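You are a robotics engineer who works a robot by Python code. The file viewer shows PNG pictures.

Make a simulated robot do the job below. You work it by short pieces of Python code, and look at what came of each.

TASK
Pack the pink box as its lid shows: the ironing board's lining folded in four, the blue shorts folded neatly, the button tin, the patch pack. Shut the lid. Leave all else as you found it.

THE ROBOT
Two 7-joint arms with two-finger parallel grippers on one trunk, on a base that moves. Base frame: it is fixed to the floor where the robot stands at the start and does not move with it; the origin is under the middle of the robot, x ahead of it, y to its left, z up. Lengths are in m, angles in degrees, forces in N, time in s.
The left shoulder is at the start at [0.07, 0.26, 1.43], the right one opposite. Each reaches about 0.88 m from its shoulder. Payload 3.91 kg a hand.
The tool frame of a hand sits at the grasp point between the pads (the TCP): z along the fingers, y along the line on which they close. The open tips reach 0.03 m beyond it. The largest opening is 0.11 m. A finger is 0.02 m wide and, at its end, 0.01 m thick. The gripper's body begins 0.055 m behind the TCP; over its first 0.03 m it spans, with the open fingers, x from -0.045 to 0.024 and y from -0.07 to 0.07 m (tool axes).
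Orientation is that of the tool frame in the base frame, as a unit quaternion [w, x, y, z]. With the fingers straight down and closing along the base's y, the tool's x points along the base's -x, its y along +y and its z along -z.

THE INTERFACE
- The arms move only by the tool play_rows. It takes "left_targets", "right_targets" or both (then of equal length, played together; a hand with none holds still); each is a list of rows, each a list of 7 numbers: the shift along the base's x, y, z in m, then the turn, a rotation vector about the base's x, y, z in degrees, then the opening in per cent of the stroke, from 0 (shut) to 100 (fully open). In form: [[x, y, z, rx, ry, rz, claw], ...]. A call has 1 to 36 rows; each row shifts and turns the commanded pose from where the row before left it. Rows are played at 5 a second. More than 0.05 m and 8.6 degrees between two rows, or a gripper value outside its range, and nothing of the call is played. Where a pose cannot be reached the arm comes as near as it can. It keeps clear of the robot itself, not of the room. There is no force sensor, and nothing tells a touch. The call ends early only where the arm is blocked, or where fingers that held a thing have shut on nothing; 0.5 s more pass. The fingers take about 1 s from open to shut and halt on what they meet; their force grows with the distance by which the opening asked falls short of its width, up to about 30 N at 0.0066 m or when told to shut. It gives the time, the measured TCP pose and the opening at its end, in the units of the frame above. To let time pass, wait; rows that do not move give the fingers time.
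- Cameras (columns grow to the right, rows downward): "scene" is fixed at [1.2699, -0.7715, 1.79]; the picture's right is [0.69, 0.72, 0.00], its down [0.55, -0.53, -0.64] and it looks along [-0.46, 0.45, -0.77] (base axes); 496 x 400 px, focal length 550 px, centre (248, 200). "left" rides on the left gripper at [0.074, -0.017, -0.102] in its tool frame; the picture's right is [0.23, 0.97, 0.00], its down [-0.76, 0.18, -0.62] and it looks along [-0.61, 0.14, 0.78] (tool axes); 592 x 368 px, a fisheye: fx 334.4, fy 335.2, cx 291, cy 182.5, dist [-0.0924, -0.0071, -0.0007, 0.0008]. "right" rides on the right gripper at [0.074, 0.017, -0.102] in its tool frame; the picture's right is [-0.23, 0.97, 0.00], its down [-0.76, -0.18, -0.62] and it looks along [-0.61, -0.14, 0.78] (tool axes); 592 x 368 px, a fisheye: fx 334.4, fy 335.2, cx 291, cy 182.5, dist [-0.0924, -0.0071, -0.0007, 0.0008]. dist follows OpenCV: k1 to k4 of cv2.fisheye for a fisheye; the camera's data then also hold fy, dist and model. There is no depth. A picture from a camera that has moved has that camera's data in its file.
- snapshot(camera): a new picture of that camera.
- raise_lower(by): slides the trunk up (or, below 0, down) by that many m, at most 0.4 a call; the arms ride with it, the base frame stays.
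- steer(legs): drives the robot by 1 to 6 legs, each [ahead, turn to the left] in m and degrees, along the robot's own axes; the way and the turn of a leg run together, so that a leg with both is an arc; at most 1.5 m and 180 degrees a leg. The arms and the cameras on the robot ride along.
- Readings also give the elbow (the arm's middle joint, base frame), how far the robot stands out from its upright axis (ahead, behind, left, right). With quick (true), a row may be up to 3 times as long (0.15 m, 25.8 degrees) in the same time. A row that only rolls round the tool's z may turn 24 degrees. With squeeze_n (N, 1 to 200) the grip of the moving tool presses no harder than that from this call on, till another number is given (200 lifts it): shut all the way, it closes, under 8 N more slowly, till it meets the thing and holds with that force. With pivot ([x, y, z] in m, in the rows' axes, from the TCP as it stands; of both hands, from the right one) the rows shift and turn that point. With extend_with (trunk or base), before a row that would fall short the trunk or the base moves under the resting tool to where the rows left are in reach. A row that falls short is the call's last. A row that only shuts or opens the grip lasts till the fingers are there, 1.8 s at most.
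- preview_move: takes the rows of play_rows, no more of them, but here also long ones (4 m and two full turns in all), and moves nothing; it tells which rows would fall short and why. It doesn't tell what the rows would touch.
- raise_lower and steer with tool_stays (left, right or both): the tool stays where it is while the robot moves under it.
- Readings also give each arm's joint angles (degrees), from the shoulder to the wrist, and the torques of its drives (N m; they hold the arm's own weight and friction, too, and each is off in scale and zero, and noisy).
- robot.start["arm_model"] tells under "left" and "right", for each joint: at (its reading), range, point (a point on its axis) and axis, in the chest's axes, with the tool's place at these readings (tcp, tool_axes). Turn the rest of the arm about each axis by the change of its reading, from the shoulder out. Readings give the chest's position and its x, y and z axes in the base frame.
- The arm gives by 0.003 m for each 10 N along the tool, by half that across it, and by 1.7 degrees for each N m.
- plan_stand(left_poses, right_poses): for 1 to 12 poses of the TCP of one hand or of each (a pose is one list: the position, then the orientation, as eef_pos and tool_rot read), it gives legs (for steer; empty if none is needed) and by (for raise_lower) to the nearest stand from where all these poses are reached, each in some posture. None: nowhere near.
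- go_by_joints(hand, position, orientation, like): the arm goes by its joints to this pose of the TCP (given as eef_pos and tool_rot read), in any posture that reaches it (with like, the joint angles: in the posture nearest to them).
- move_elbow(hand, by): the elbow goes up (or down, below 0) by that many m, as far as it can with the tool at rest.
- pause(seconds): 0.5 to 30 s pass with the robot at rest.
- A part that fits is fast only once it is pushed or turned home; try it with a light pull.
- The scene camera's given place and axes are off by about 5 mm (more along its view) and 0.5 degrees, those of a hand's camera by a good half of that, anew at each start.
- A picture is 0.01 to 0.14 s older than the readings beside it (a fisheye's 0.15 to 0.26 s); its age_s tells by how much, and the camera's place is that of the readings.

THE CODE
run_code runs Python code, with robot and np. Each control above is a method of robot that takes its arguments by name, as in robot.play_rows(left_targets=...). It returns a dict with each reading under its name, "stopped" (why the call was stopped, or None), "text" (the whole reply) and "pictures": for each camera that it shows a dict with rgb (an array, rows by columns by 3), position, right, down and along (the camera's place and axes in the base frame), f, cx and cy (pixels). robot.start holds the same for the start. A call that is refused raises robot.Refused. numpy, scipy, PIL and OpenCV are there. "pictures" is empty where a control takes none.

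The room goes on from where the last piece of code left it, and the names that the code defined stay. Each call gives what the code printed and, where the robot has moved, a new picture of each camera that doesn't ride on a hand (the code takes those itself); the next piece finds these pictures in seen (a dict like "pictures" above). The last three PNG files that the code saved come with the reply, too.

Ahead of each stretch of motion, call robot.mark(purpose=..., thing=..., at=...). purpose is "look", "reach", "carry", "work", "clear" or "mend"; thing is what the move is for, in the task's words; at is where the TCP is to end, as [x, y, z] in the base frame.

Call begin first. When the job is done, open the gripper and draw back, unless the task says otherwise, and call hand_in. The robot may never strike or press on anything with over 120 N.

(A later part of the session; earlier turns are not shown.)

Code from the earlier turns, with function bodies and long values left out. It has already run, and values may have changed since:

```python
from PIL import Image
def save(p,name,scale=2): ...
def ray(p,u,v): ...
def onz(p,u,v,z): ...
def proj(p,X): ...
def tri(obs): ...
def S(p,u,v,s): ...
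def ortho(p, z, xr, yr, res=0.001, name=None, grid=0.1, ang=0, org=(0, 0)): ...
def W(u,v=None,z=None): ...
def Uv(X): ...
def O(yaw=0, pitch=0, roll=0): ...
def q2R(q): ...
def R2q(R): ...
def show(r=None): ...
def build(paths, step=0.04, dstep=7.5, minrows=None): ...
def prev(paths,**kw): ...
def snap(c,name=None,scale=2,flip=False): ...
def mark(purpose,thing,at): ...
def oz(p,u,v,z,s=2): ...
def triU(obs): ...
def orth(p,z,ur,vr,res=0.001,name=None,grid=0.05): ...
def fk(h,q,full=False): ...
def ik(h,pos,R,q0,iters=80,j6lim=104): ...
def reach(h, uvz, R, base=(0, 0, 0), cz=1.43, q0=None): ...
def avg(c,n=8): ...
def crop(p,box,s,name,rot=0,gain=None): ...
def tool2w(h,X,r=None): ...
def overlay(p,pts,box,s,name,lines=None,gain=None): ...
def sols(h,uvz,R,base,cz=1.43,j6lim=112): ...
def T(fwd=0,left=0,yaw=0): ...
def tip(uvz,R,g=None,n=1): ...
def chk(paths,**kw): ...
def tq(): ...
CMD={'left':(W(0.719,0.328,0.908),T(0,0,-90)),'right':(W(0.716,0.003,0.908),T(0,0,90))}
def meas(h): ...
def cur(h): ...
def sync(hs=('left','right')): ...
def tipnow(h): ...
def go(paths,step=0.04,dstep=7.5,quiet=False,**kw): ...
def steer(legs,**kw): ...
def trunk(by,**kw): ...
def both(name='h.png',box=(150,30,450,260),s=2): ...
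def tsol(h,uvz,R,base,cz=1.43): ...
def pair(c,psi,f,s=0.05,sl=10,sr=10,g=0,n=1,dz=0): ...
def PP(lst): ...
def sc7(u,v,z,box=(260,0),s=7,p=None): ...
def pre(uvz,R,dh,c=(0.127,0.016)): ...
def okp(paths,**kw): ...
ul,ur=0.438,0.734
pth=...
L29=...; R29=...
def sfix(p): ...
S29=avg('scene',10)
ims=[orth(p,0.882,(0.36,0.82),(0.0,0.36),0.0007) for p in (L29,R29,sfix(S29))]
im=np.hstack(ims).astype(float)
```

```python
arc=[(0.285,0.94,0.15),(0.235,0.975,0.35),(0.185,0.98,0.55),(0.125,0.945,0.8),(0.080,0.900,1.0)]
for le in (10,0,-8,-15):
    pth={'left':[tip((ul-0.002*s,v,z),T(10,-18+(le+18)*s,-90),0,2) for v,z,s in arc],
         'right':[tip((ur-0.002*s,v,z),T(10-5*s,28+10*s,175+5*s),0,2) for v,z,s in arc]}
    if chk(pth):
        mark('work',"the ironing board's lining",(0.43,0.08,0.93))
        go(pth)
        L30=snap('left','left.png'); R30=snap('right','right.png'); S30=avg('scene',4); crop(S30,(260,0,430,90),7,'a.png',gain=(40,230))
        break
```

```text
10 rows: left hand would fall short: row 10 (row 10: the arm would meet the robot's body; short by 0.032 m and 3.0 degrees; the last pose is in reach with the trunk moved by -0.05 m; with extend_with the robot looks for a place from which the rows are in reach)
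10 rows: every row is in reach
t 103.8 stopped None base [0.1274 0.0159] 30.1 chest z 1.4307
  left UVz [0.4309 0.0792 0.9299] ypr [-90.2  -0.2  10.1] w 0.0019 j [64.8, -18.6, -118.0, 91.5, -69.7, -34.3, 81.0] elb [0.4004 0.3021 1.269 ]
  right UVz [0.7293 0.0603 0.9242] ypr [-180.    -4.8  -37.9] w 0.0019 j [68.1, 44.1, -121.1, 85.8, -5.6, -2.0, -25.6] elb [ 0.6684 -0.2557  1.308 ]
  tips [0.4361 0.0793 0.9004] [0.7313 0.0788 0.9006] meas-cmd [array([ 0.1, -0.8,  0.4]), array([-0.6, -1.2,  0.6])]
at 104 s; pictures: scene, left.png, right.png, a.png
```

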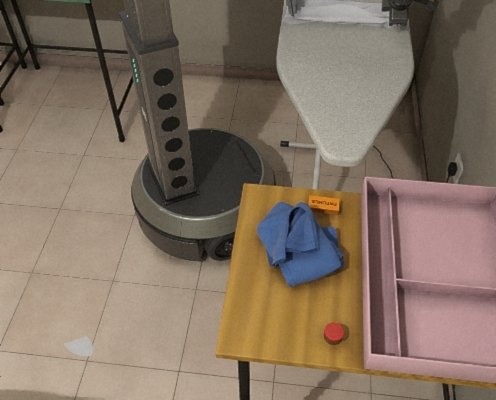

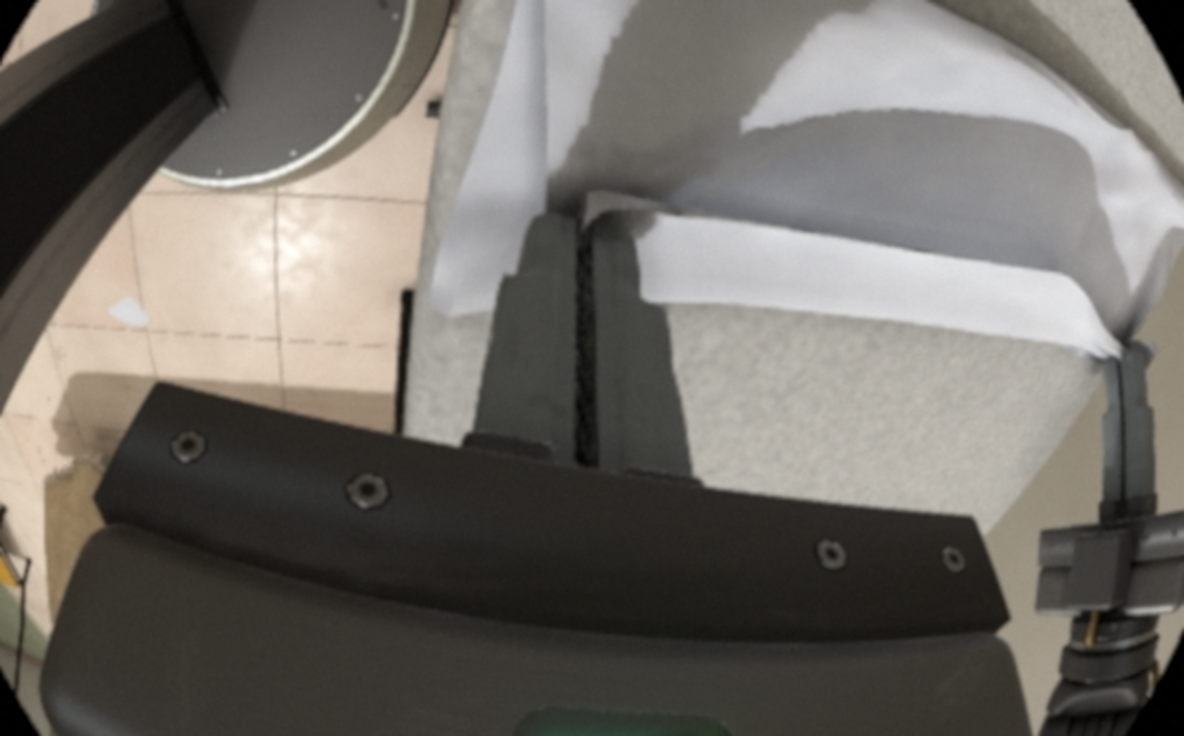

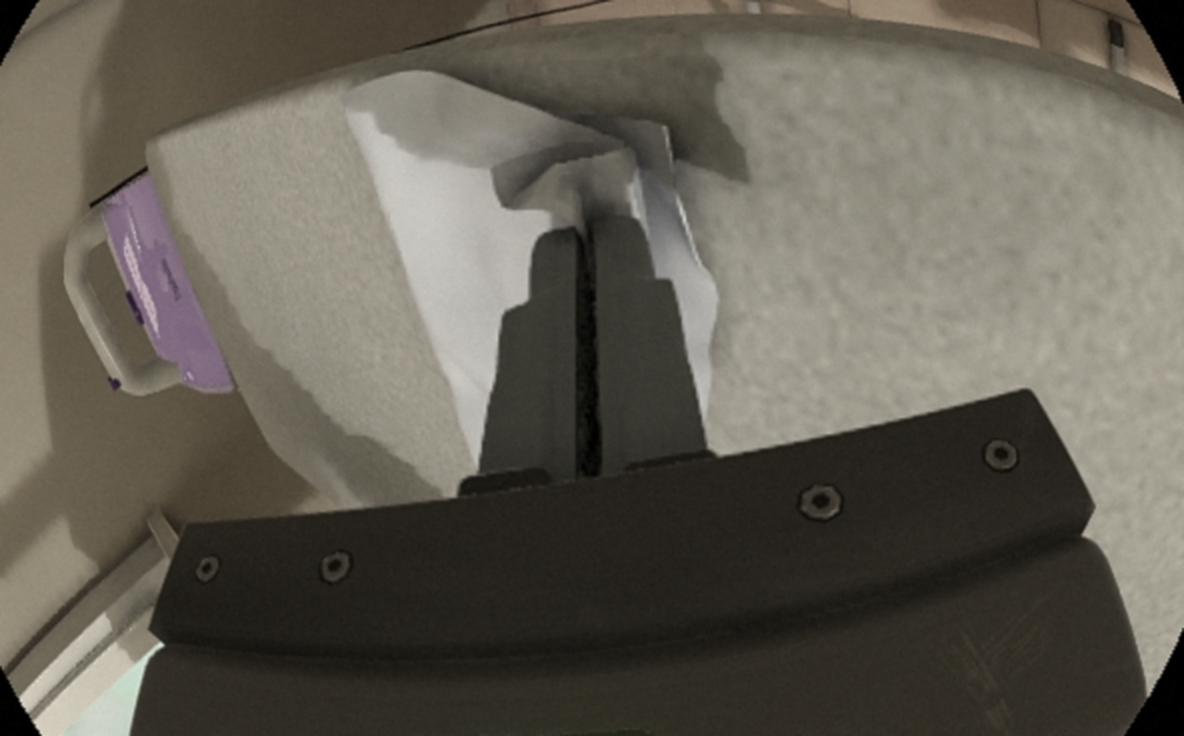

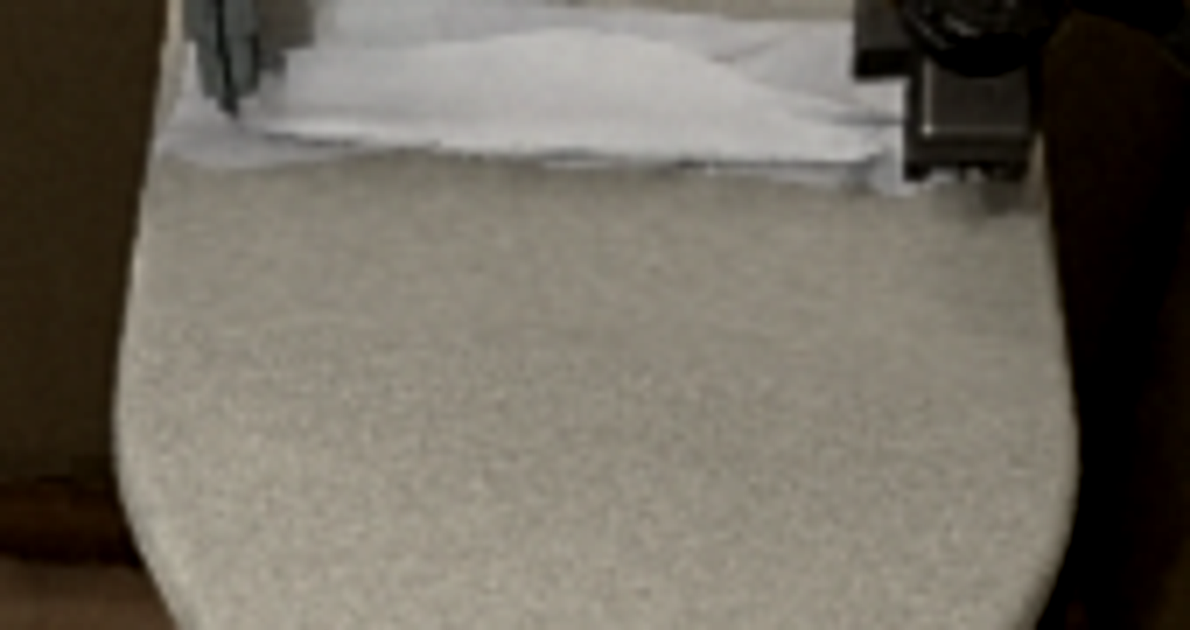

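```python
def onU(p,u,v,U0,s=2):
    o,d=ray(*S(p,u,v,s)); o=Uv(o); d=Uv(d); return o+d*(U0-o[0])/d[0]
def epi(pa,ua,va,sa,pb,poly,sb,boxb=(0,0)):
    # intersect the ray of a pixel in a with a polyline in b
    o,d=ray(*S(pa,ua,va,sa)); best=None
    pts=np.array(poly,float); dense=np.vstack([np.linspace(pts[i],pts[i+1],60) for i in range(len(pts)-1)])
    dense=(dense+0.5)/sb-0.5+np.array(boxb)
    ts=np.arange(0.05,1.6,0.001); X=o+ts[:,None]*d; uv=proj(pb,X)
    D=np.linalg.norm(uv[:,None]-dense[None],axis=2); i,j=np.unravel_index(D.argmin(),D.shape)
    return Uv(X[i]),round(D[i,j],1)
Sf=sfix(S30)
top=[(290,85),(400,62),(480,40),(580,30),(680,48),(740,75),(800,110),(880,140)]
bot=[(245,122),(400,142),(580,148),(750,160),(880,158)]
for u,v in [(700,213),(860,240),(1000,262),(1070,275)]: print('free edge',epi(L30,u,v,2,Sf,top,7,(260,0)))
for u,v in [(700,304),(860,318),(1000,335),(1070,347)]: print('tension line',epi(L30,u,v,2,Sf,bot,7,(260,0)))
print('lower near corner',oz(L30,437,312,0.883),'lower far',triU([S(R30,668,125,2),(Sf,260+990/7,200/7)]))
print('fold',oz(L30,930,2,0.885),oz(R30,345,95,0.885),oz(R30,470,440,0.885))
```

```text
free edge (array([0.464 , 0.0933, 0.8934]), np.float64(0.1))
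free edge (array([0.5063, 0.0989, 0.903 ]), np.float64(0.1))
free edge (array([0.5548, 0.108 , 0.9126]), np.float64(0.2))
free edge (array([0.6021, 0.1119, 0.9112]), np.float64(0.1))
tension line (array([0.476 , 0.0637, 0.8881]), np.float64(0.1))
tension line (array([0.5359, 0.0645, 0.8858]), np.float64(0.2))
tension line (array([0.6168, 0.0669, 0.8858]), np.float64(0.0))
tension line (array([0.6825, 0.0685, 0.8867]), np.float64(0.1))
lower near corner [0.4059 0.0502 0.883 ] lower far (array([0.7575, 0.0689, 0.8722]), [0.0013, 0.0013])
fold [0.5153 0.1694 0.885 ] [0.7743 0.1878 0.885 ] [0.624  0.1779 0.885 ]
at 104 s; pictures: none, as the robot has not moved
```

```python
pth={'left':[tip((0.436,0.11,0.96),T(10,0,-90),0,2),tip((0.436,0.185,1.02),T(10,5,-90),0,3)],
     'right':[tip((0.730,0.12,0.955),T(5,50,180),0,2),tip((0.730,0.185,1.005),T(5,65,180),0,3)]}
if chk(pth):
    mark('mend',"the ironing board's lining",(0.43,0.185,1.05))
    go(pth)
    L31=snap('left','left.png'); R31=snap('right','right.png'); S31=avg('scene',4); crop(S31,(260,0,430,90),7,'a.png',gain=(40,230))
```

```text
5 rows: every row is in reach
t 105.5 stopped None base [0.1274 0.0159] 30.1 chest z 1.4306
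  left UVz [0.4308 0.1816 1.0501] ypr [-89.5  -5.    9.9] w 0.0019 j [89.5, -12.0, -117.5, 116.7, -71.8, -21.5, 98.0] elb [0.4257 0.3655 1.413 ]
  right UVz [0.7287 0.1569 1.018 ] ypr [-179.9   -4.9  -65. ] w 0.0019 j [64.7, 42.9, -113.4, 85.9, 13.4, 8.0, -26.7] elb [ 0.6649 -0.249   1.293 ]
  tips [0.4359 0.1842 1.0207] [0.7298 0.1841 1.0053] meas-cmd [array([-0. , -0.8,  0.7]), array([-0.2, -0.9,  0.4])]
at 106 s; pictures: scene, left.png, right.png, a.png
```

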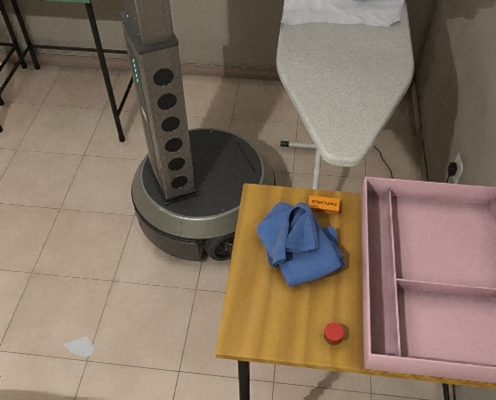

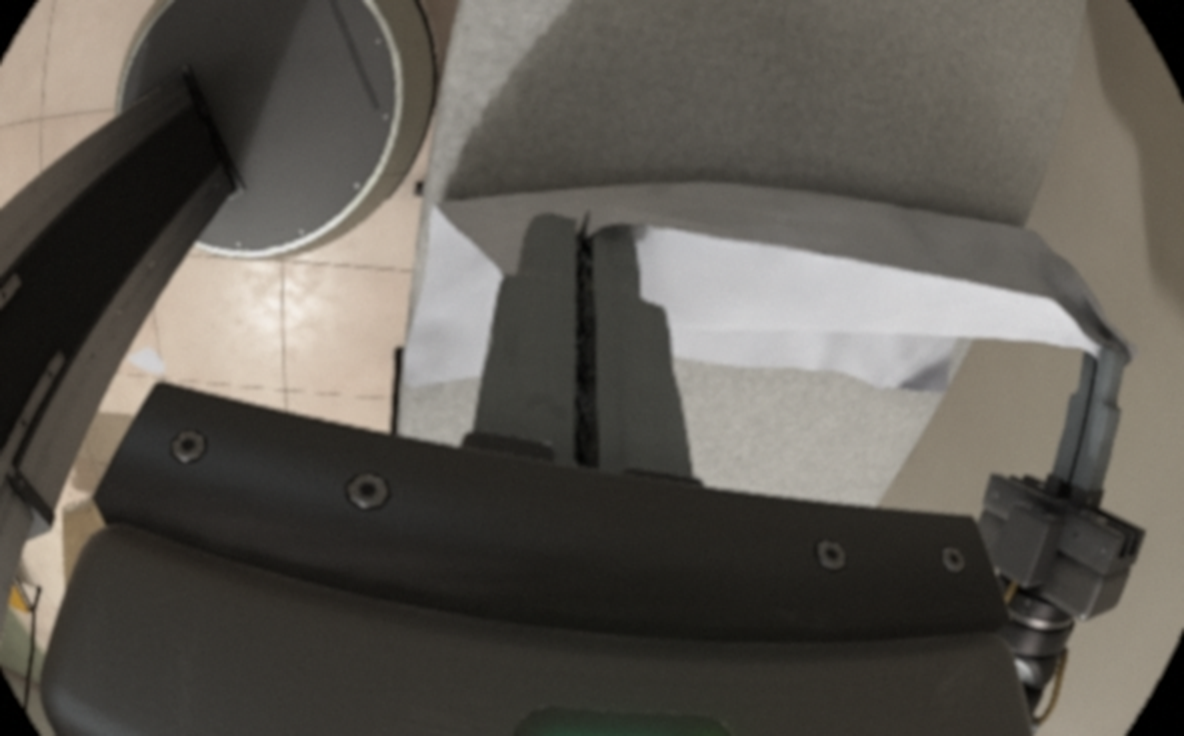

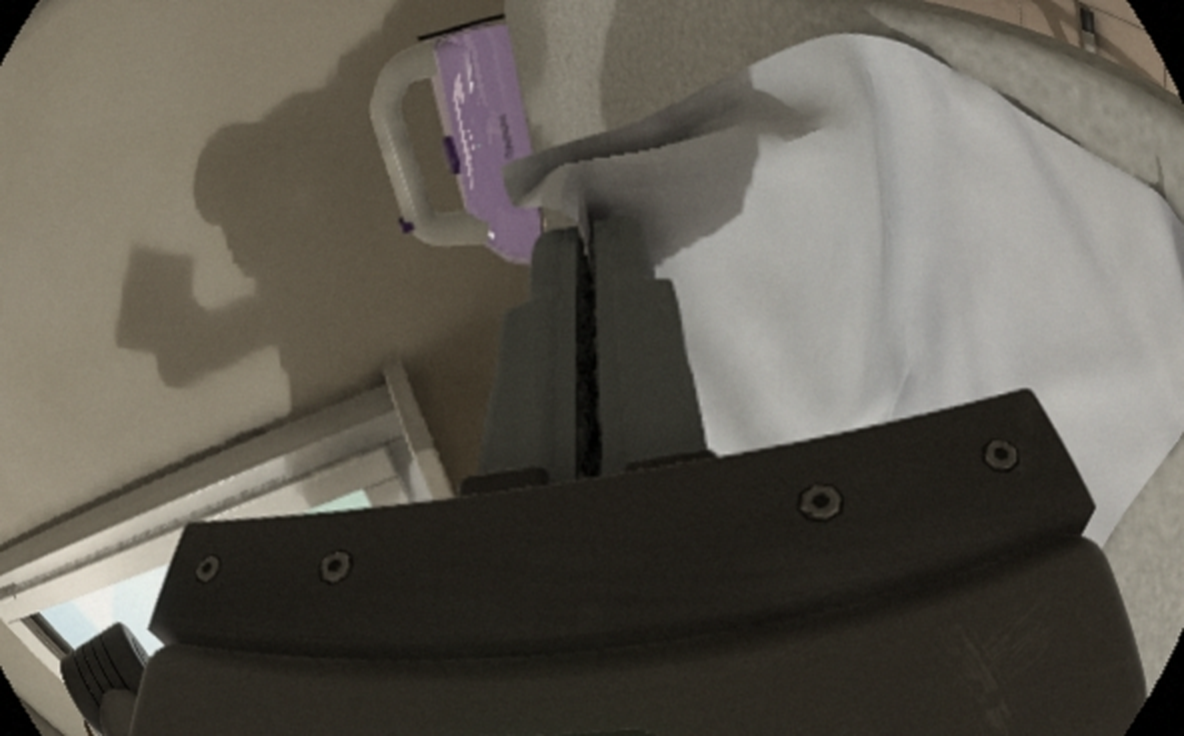

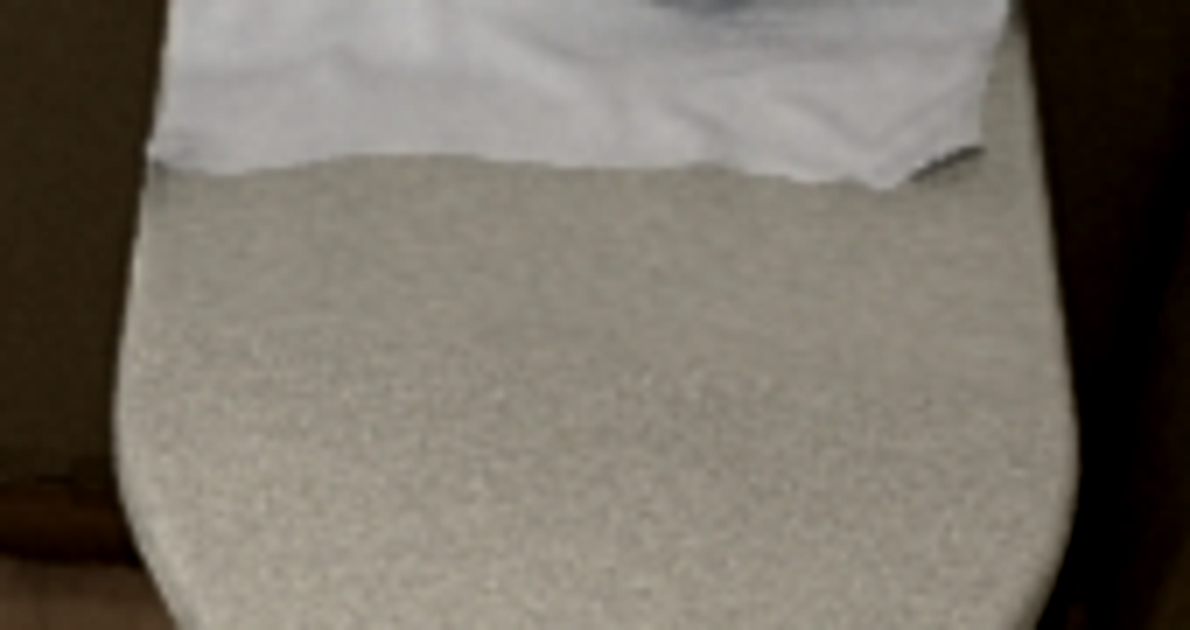

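```python
pth={'left':[tip((0.437,0.15,0.99),T(10,5,-90),0,2),tip((0.437,0.105,0.945),T(10,5,-90),0,2),tip((0.437,0.085,0.902),T(10,3,-90),0,2)],
     'right':[tip((0.722,0.155,0.98),T(5,65,180),0,2),tip((0.720,0.115,0.94),T(5,60,180),0,2),tip((0.720,0.098,0.903),T(5,52,180),0,2)]}
if chk(pth):
    mark('work',"the ironing board's lining",(0.43,0.085,0.93))
    go(pth)
    L32=snap('left','left.png'); R32=snap('right','right.png'); S32=avg('scene',4); crop(S32,(260,0,430,90),7,'a.png',gain=(40,230))
```

```text
6 rows: every row is in reach
t 107.5 stopped None base [0.1274 0.0159] 30.1 chest z 1.4302
  left UVz [0.4319 0.0838 0.9316] ypr [-89.4  -3.1  10. ] w 0.0019 j [67.6, -21.8, -121.6, 90.9, -69.9, -31.3, 85.7] elb [0.4083 0.2865 1.285 ]
  right UVz [0.7187 0.0731 0.9221] ypr [-179.8   -5.2  -52.1] w 0.0019 j [59.7, 45.1, -117.8, 81.9, 10.1, 6.8, -30.9] elb [ 0.6506 -0.2709  1.273 ]
  tips [0.4371 0.0855 0.9021] [0.7203 0.0967 0.9037] meas-cmd [array([0.1, 0.4, 0.1]), array([ 0.3, -1.3,  0.7])]
at 108 s; pictures: scene, left.png, right.png, a.png
```

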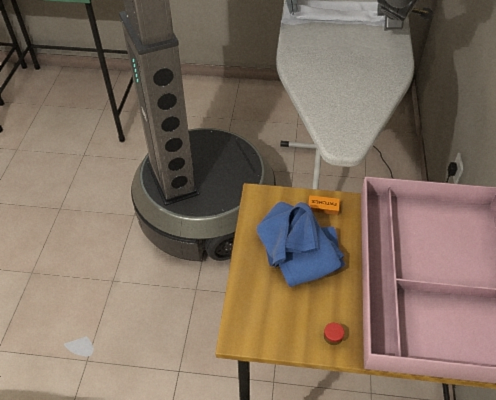

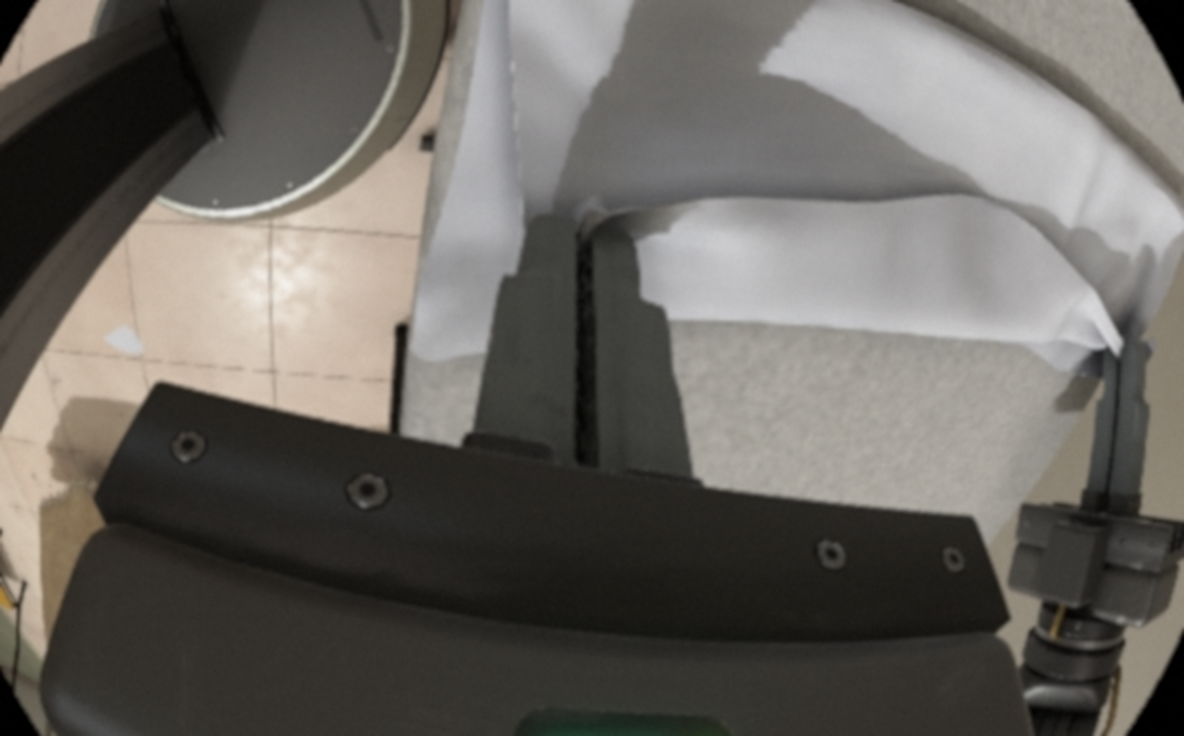

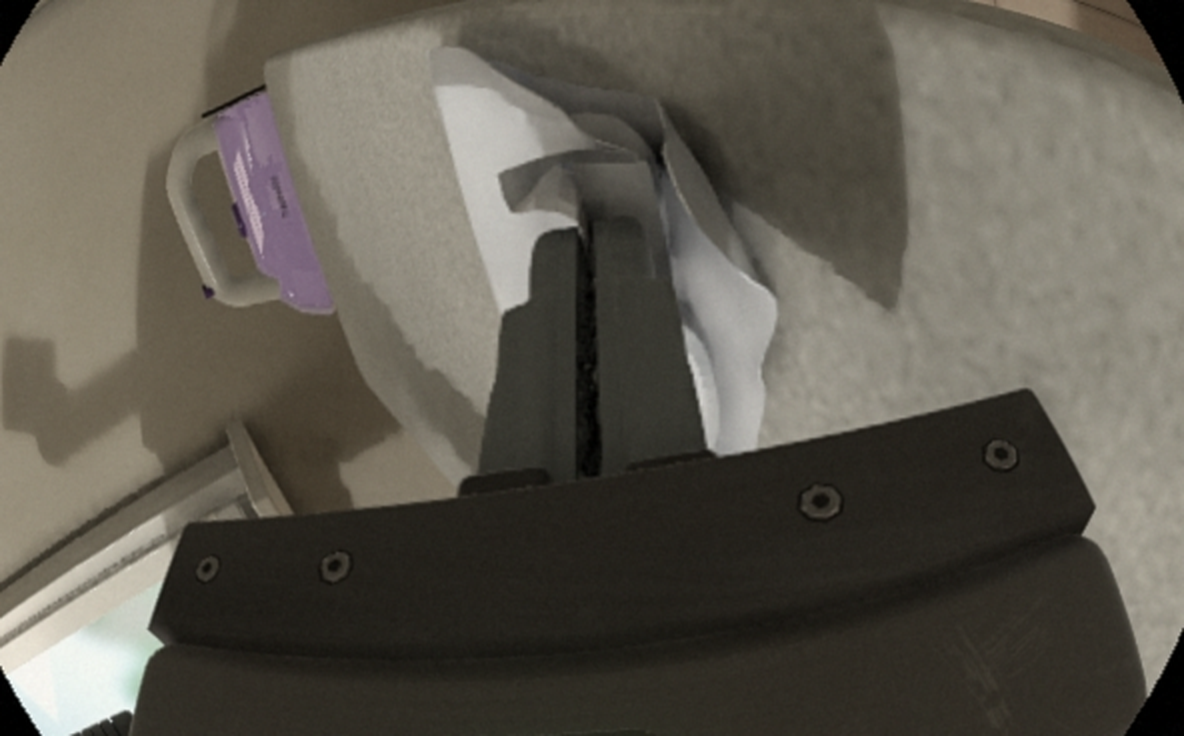

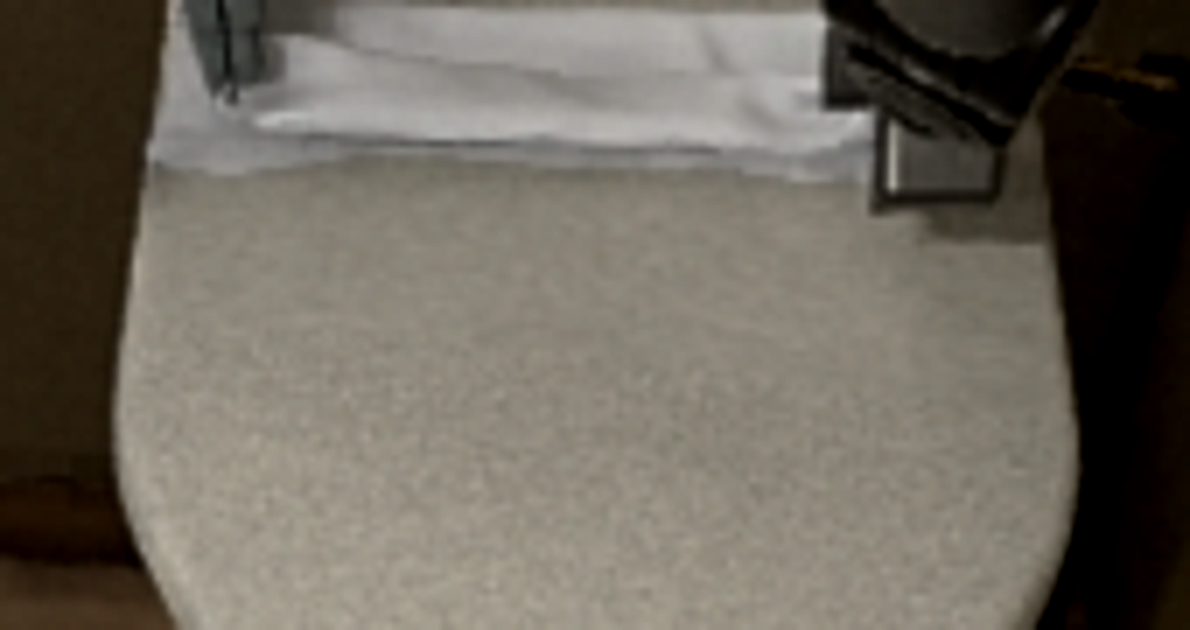

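```python
pth={'left':[tip((0.434,0.14,0.955),T(10,3,-90),0,2),tip((0.432,0.232,0.98),T(10,3,-90),0,3),tip((0.430,0.17,0.965),T(10,5,-90),0,3),tip((0.429,0.118,0.905),T(10,5,-90),0,3)],
     'right':[tip((0.724,0.145,0.95),T(5,55,180),0,2),tip((0.726,0.232,0.972),T(5,60,180),0,3),tip((0.726,0.172,0.958),T(5,60,180),0,3),tip((0.725,0.122,0.904),T(5,52,180),0,3)]}
if chk(pth):
    mark('mend',"the ironing board's lining",(0.425,0.118,0.935))
    go(pth)
    L33=snap('left','left.png'); R33=snap('right','right.png'); S33=avg('scene',4); crop(S33,(260,0,430,90),7,'a.png',gain=(40,230))
```

```text
11 rows: every row is in reach
t 110.6 stopped None base [0.1274 0.0159] 30.1 chest z 1.4307
  left UVz [0.4234 0.115  0.9344] ypr [-89.   -5.   10.2] w 0.0019 j [69.8, -19.5, -123.7, 95.7, -70.4, -31.8, 89.1] elb [0.4116 0.3045 1.295 ]
  right UVz [0.7236 0.0968 0.923 ] ypr [-179.8   -4.9  -52. ] w 0.0019 j [60.0, 42.3, -116.5, 79.6, 8.4, 6.4, -29.3] elb [ 0.6539 -0.2528  1.269 ]
  tips [0.4287 0.1177 0.905 ] [0.7251 0.1205 0.9046] meas-cmd [array([-0.4, -0.4, -0. ]), array([ 0.2, -1.6,  0.6])]
at 111 s; pictures: scene, left.png, right.png, a.png
```

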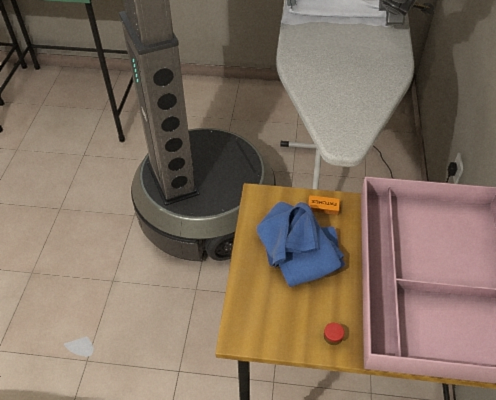

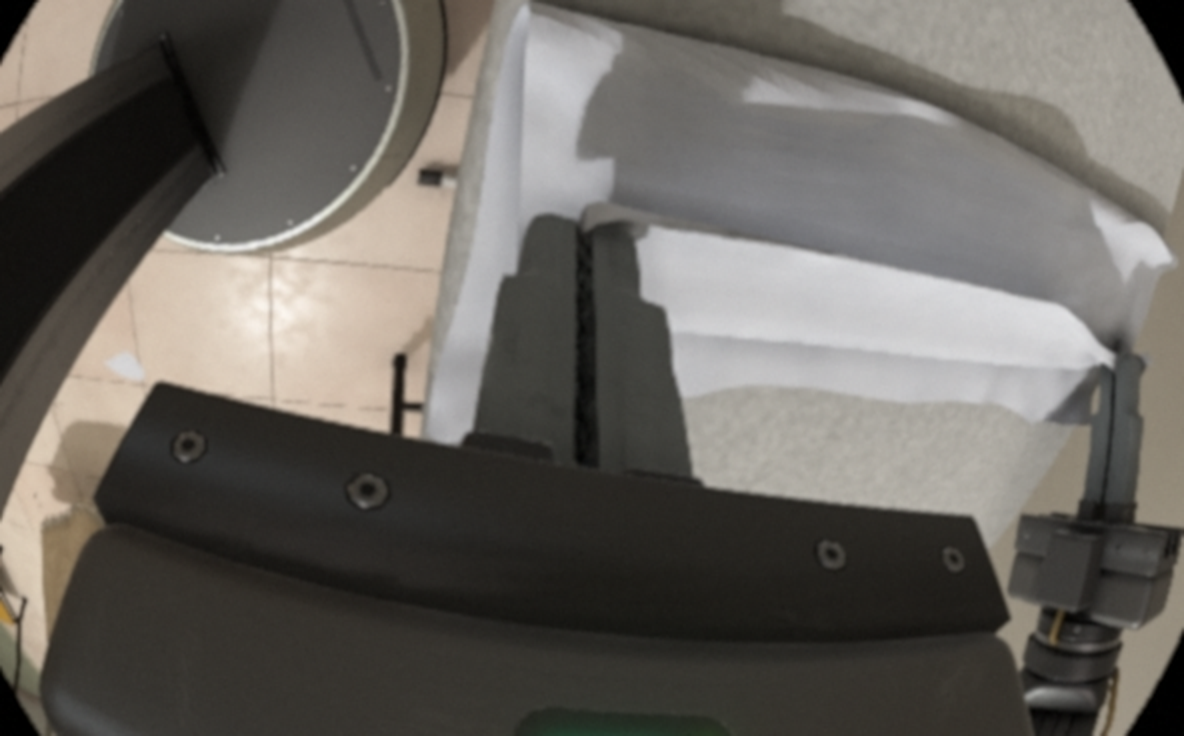

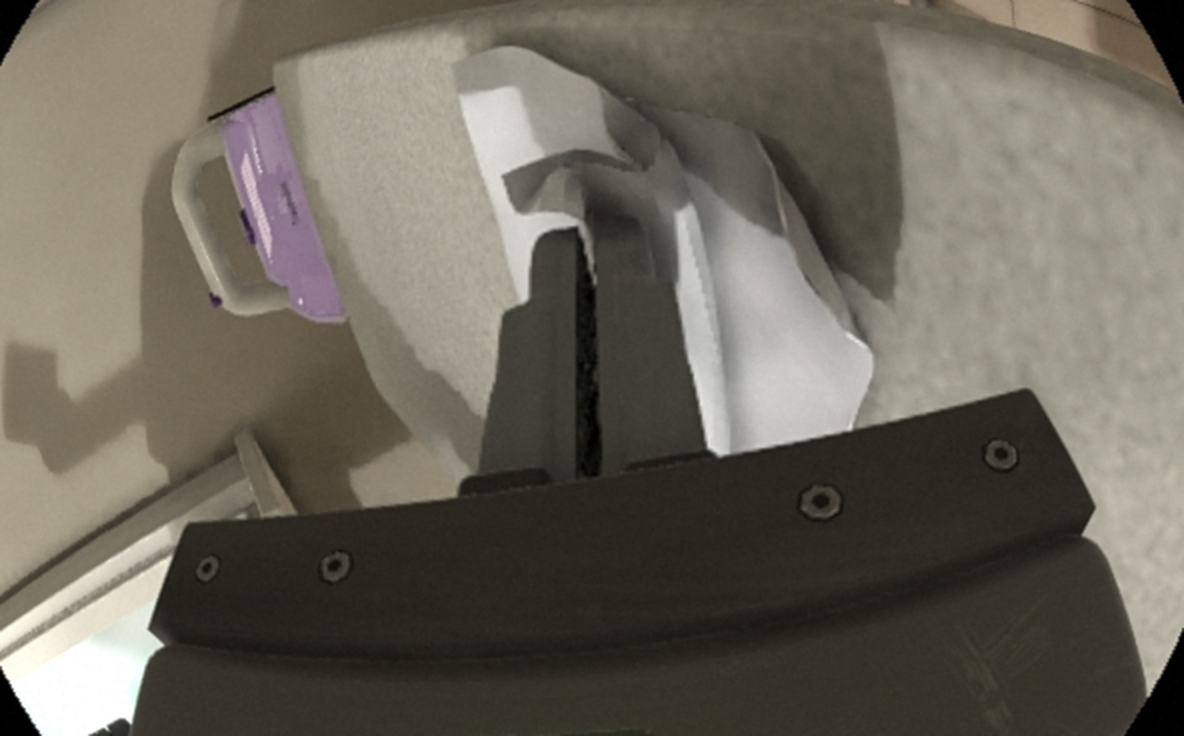

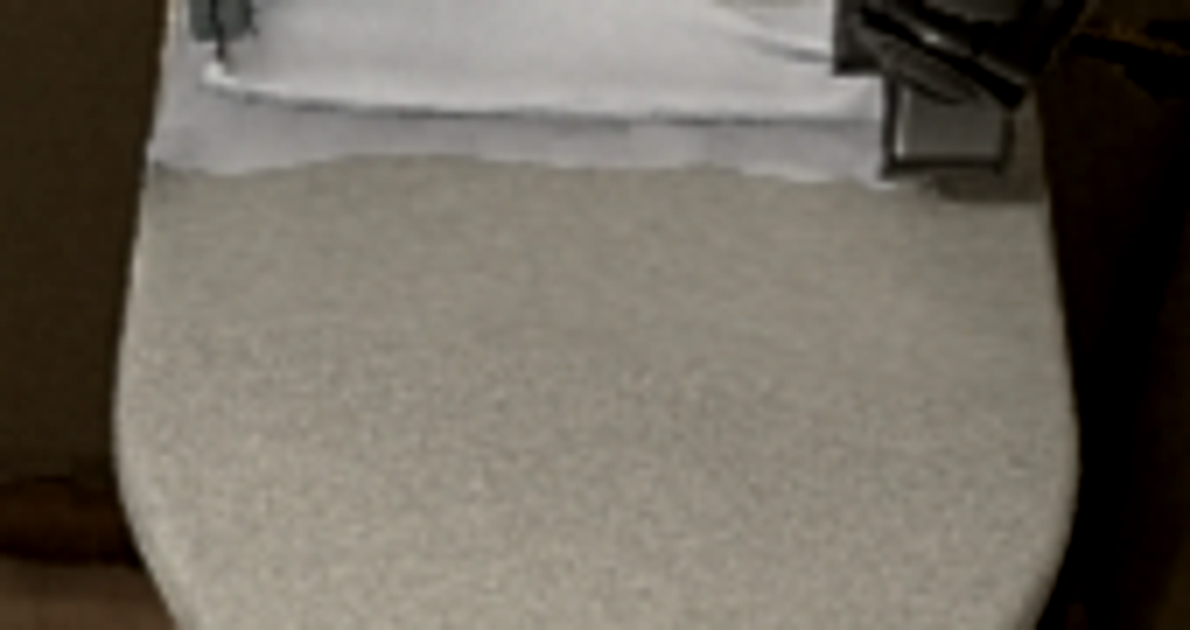

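```python
print('fold',oz(L33,530,5,0.885),oz(L33,900,90,0.885),oz(R33,453,65,0.885))
RL,RR=CMD['left'][1],CMD['right'][1]
pth={'left':[(None,None,28,1),tip((0.425,0.108,0.95),RL,36,3)],
     'right':[(None,None,25,1),tip((0.725,0.085,0.94),RR,30,3)]}
if chk(pth):
    mark('clear',"the ironing board's lining",(0.42,0.105,0.98))
    go(pth)
    L34=snap('left','left.png'); R34=snap('right','right.png'); S34=avg('scene',4); crop(S34,(260,0,430,90),7,'a.png',gain=(40,230))
```

```text
fold [0.407  0.1727 0.885 ] [0.5142 0.1806 0.885 ] [0.7664 0.2054 0.885 ]
4 rows: every row is in reach
t 112.4 stopped None base [0.1274 0.0159] 30.1 chest z 1.4304
  left UVz [0.4193 0.1053 0.9795] ypr [-89.4  -4.9  10.3] w 0.04 j [74.2, -21.2, -119.0, 102.3, -76.8, -28.9, 96.8] elb [0.4215 0.2977 1.322 ]
  right UVz [0.7234 0.0606 0.9585] ypr [179.9  -4.8 -52. ] w 0.0329 j [64.5, 49.6, -118.9, 88.5, 7.4, 5.5, -30.1] elb [ 0.657 -0.293  1.303]
  tips [0.4246 0.1078 0.9501] [0.725  0.0842 0.9401] meas-cmd [array([-0.5, -0.1,  0.1]), array([ 0. , -0.8,  0.1])]
at 112 s; pictures: scene, left.png, right.png, a.png
```

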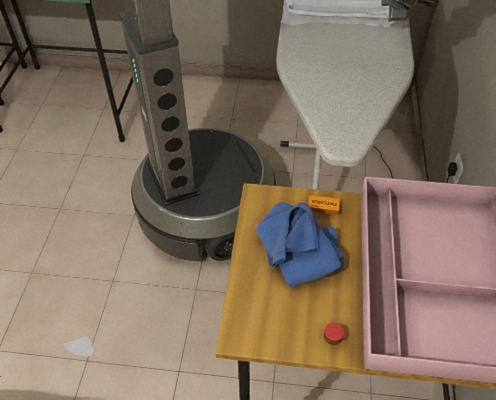

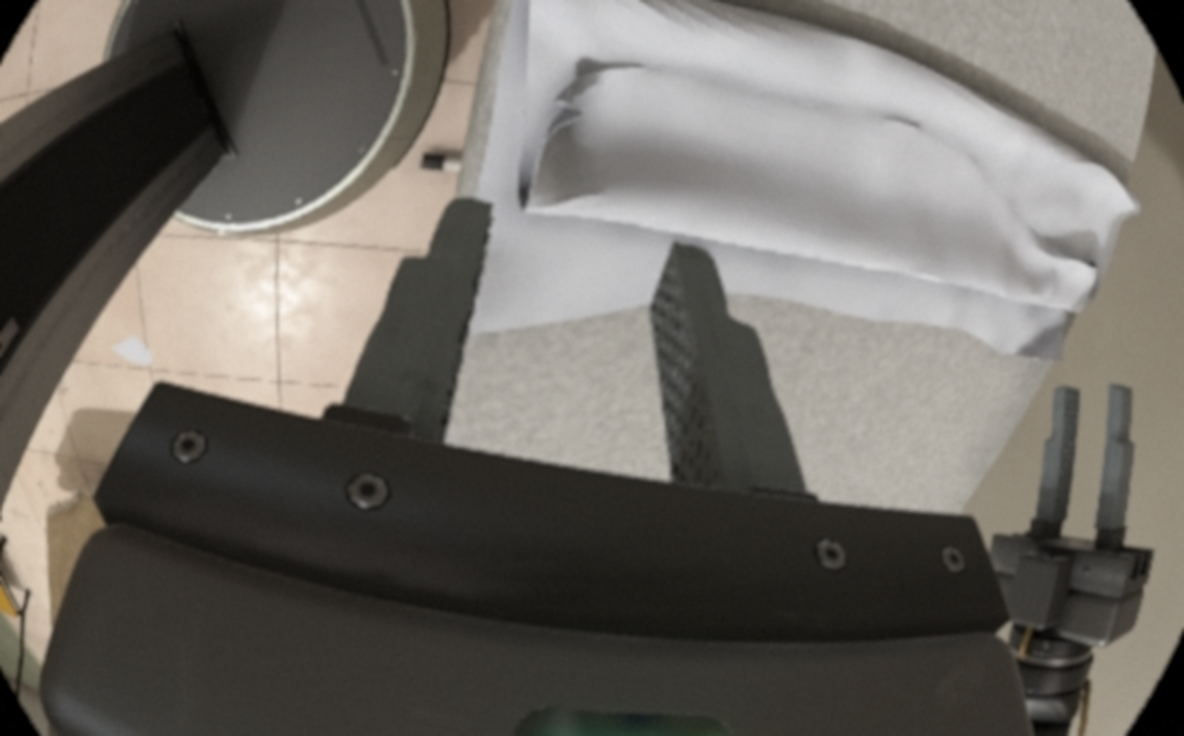

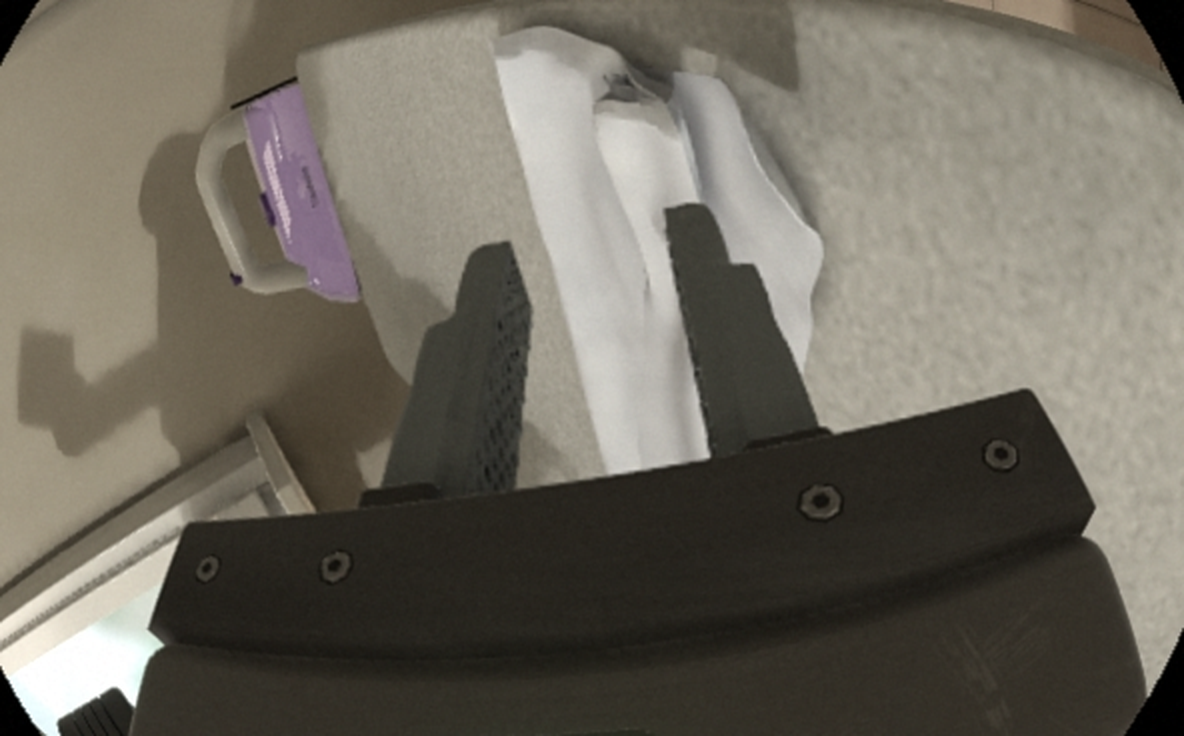

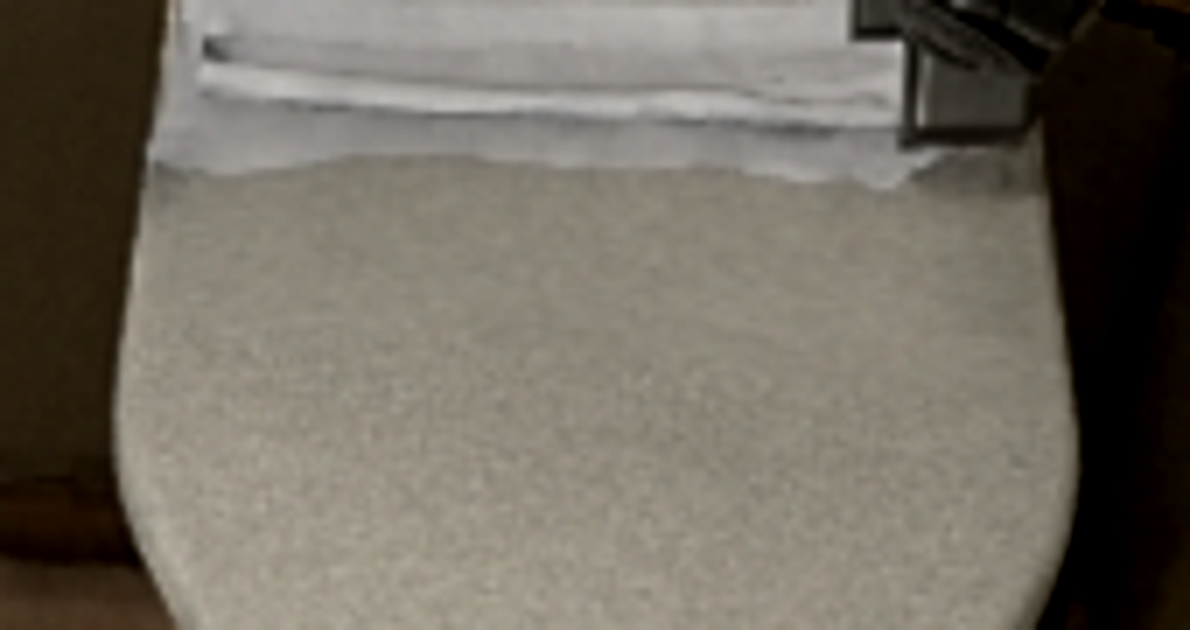

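```python
L34=avg('left',6); R34=avg('right',6)
crop(L34,(240,5,400,130),7,'a.png',gain=(90,225))
crop(R34,(240,5,420,175),6,'b.png',gain=(90,225))
ims=[orth(p,0.886,(0.38,0.80),(0.02,0.24),0.0005,grid=0.02) for p in (L34,R34)]
im=np.hstack(ims).astype(float); Image.fromarray(np.clip((im-100)/125*255,0,255).astype(np.uint8)).save('c.png')
```

```text
at 112 s; pictures: a.png, b.png, c.png
```

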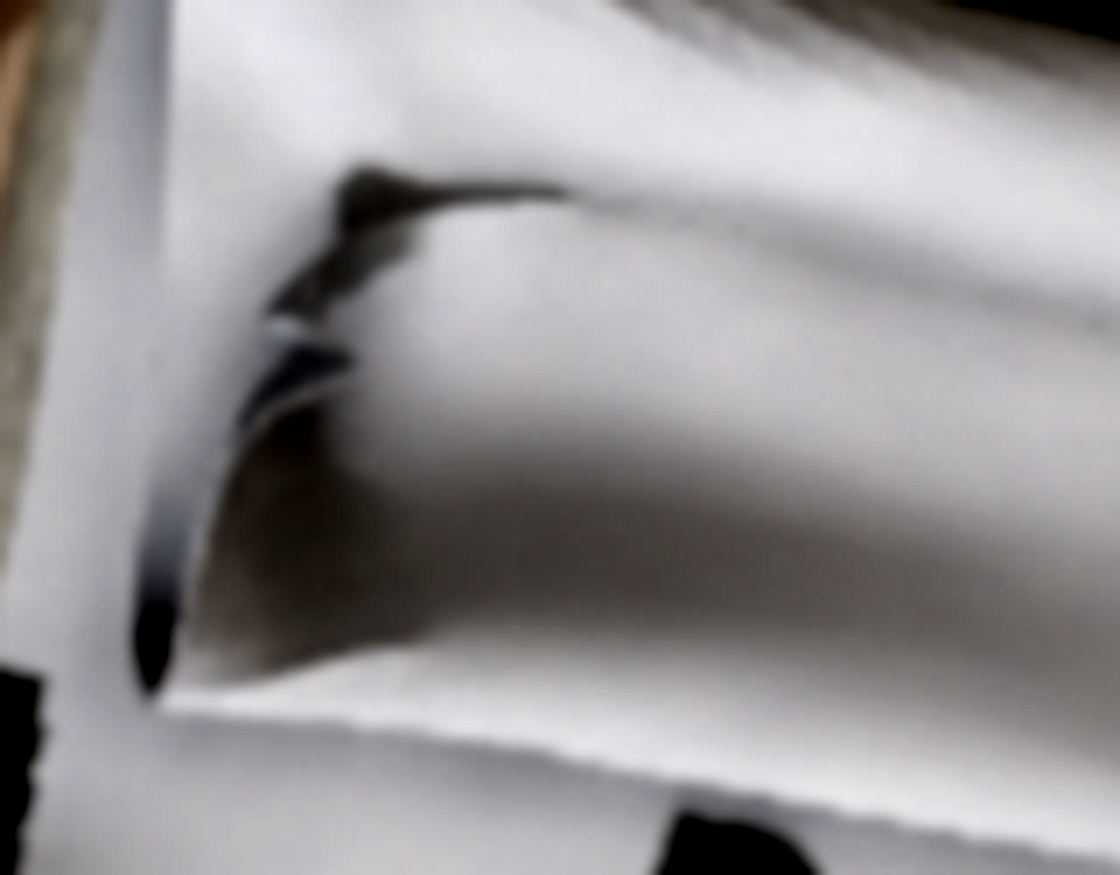

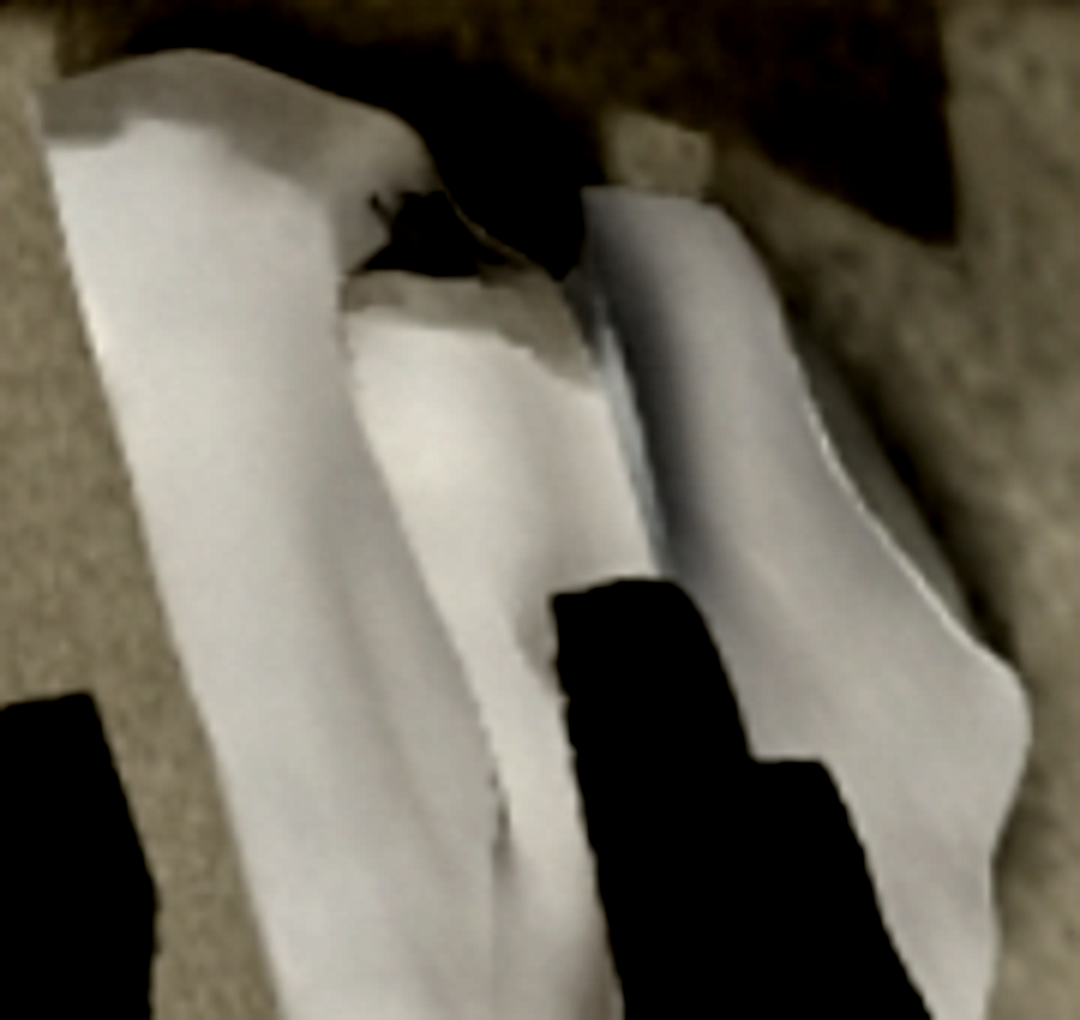

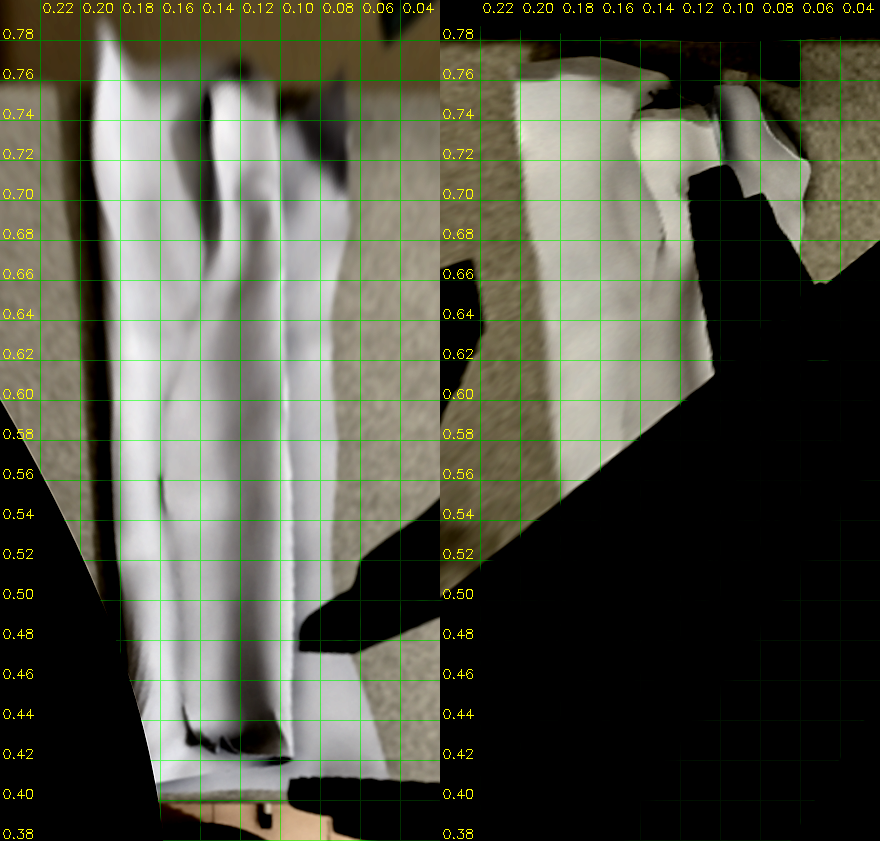

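```python
RLg,RRg=T(0,0,-180),T(0,0,180)
def pin(u,vA,w,z,R,n=1): return tip((u,vA-w/2,z),R,w/0.11*100,n)
pth={'left':[pin(0.457,0.163,0.016,0.925,RLg),pin(0.457,0.163,0.016,0.905,RLg,1)],
     'right':[pin(0.712,0.168,0.03,0.93,RRg),pin(0.712,0.168,0.03,0.91,RRg,1)]}
test={'left':pth['left']+[pin(0.457,0.163,0.016,0.879,RLg),pin(0.457,0.163,0.108,0.879,RLg)],'right':pth['right']+[pin(0.712,0.168,0.03,0.879,RRg),pin(0.712,0.168,0.095,0.879,RRg)]}
if chk(test):
    mark('mend',"the ironing board's lining",(0.457,0.155,0.935))
    go(pth)
    L35=avg('left',3); R35=avg('right',3); save(L35,'left.png'); save(R35,'right.png')
    ims=[orth(L35,0.885,(0.39,0.55),(0.03,0.22),0.0003,grid=0.02),orth(R35,0.888,(0.62,0.78),(0.03,0.22),0.0003,grid=0.02)]
    im=np.hstack(ims).astype(float); Image.fromarray(np.clip((im-70)/155*255,0,255).astype(np.uint8)).save('c.png')
```

```text
17 rows: every row is in reach
t 115.9 stopped None base [0.1274 0.0159] 30.1 chest z 1.4293
  left UVz [0.4562 0.1551 0.9347] ypr [179.7  -0.3   0.2] w 0.0148 j [73.3, -11.6, -120.3, 89.2, -62.6, -16.3, -19.0] elb [0.4086 0.3589 1.309 ]
  right UVz [0.7116 0.1526 0.9402] ypr [-179.9    0.2   -0.3] w 0.03 j [80.5, 10.5, -126.6, 65.7, -50.8, 6.2, 0.4] elb [ 0.6599 -0.0307  1.349 ]
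  tips [0.4563 0.155  0.9047] [0.7115 0.1528 0.9102] meas-cmd [array([-0.8,  0.1, -0.3]), array([-0.4, -0.4,  0.2])]
at 116 s; pictures: scene, left.png, right.png, c.png
```

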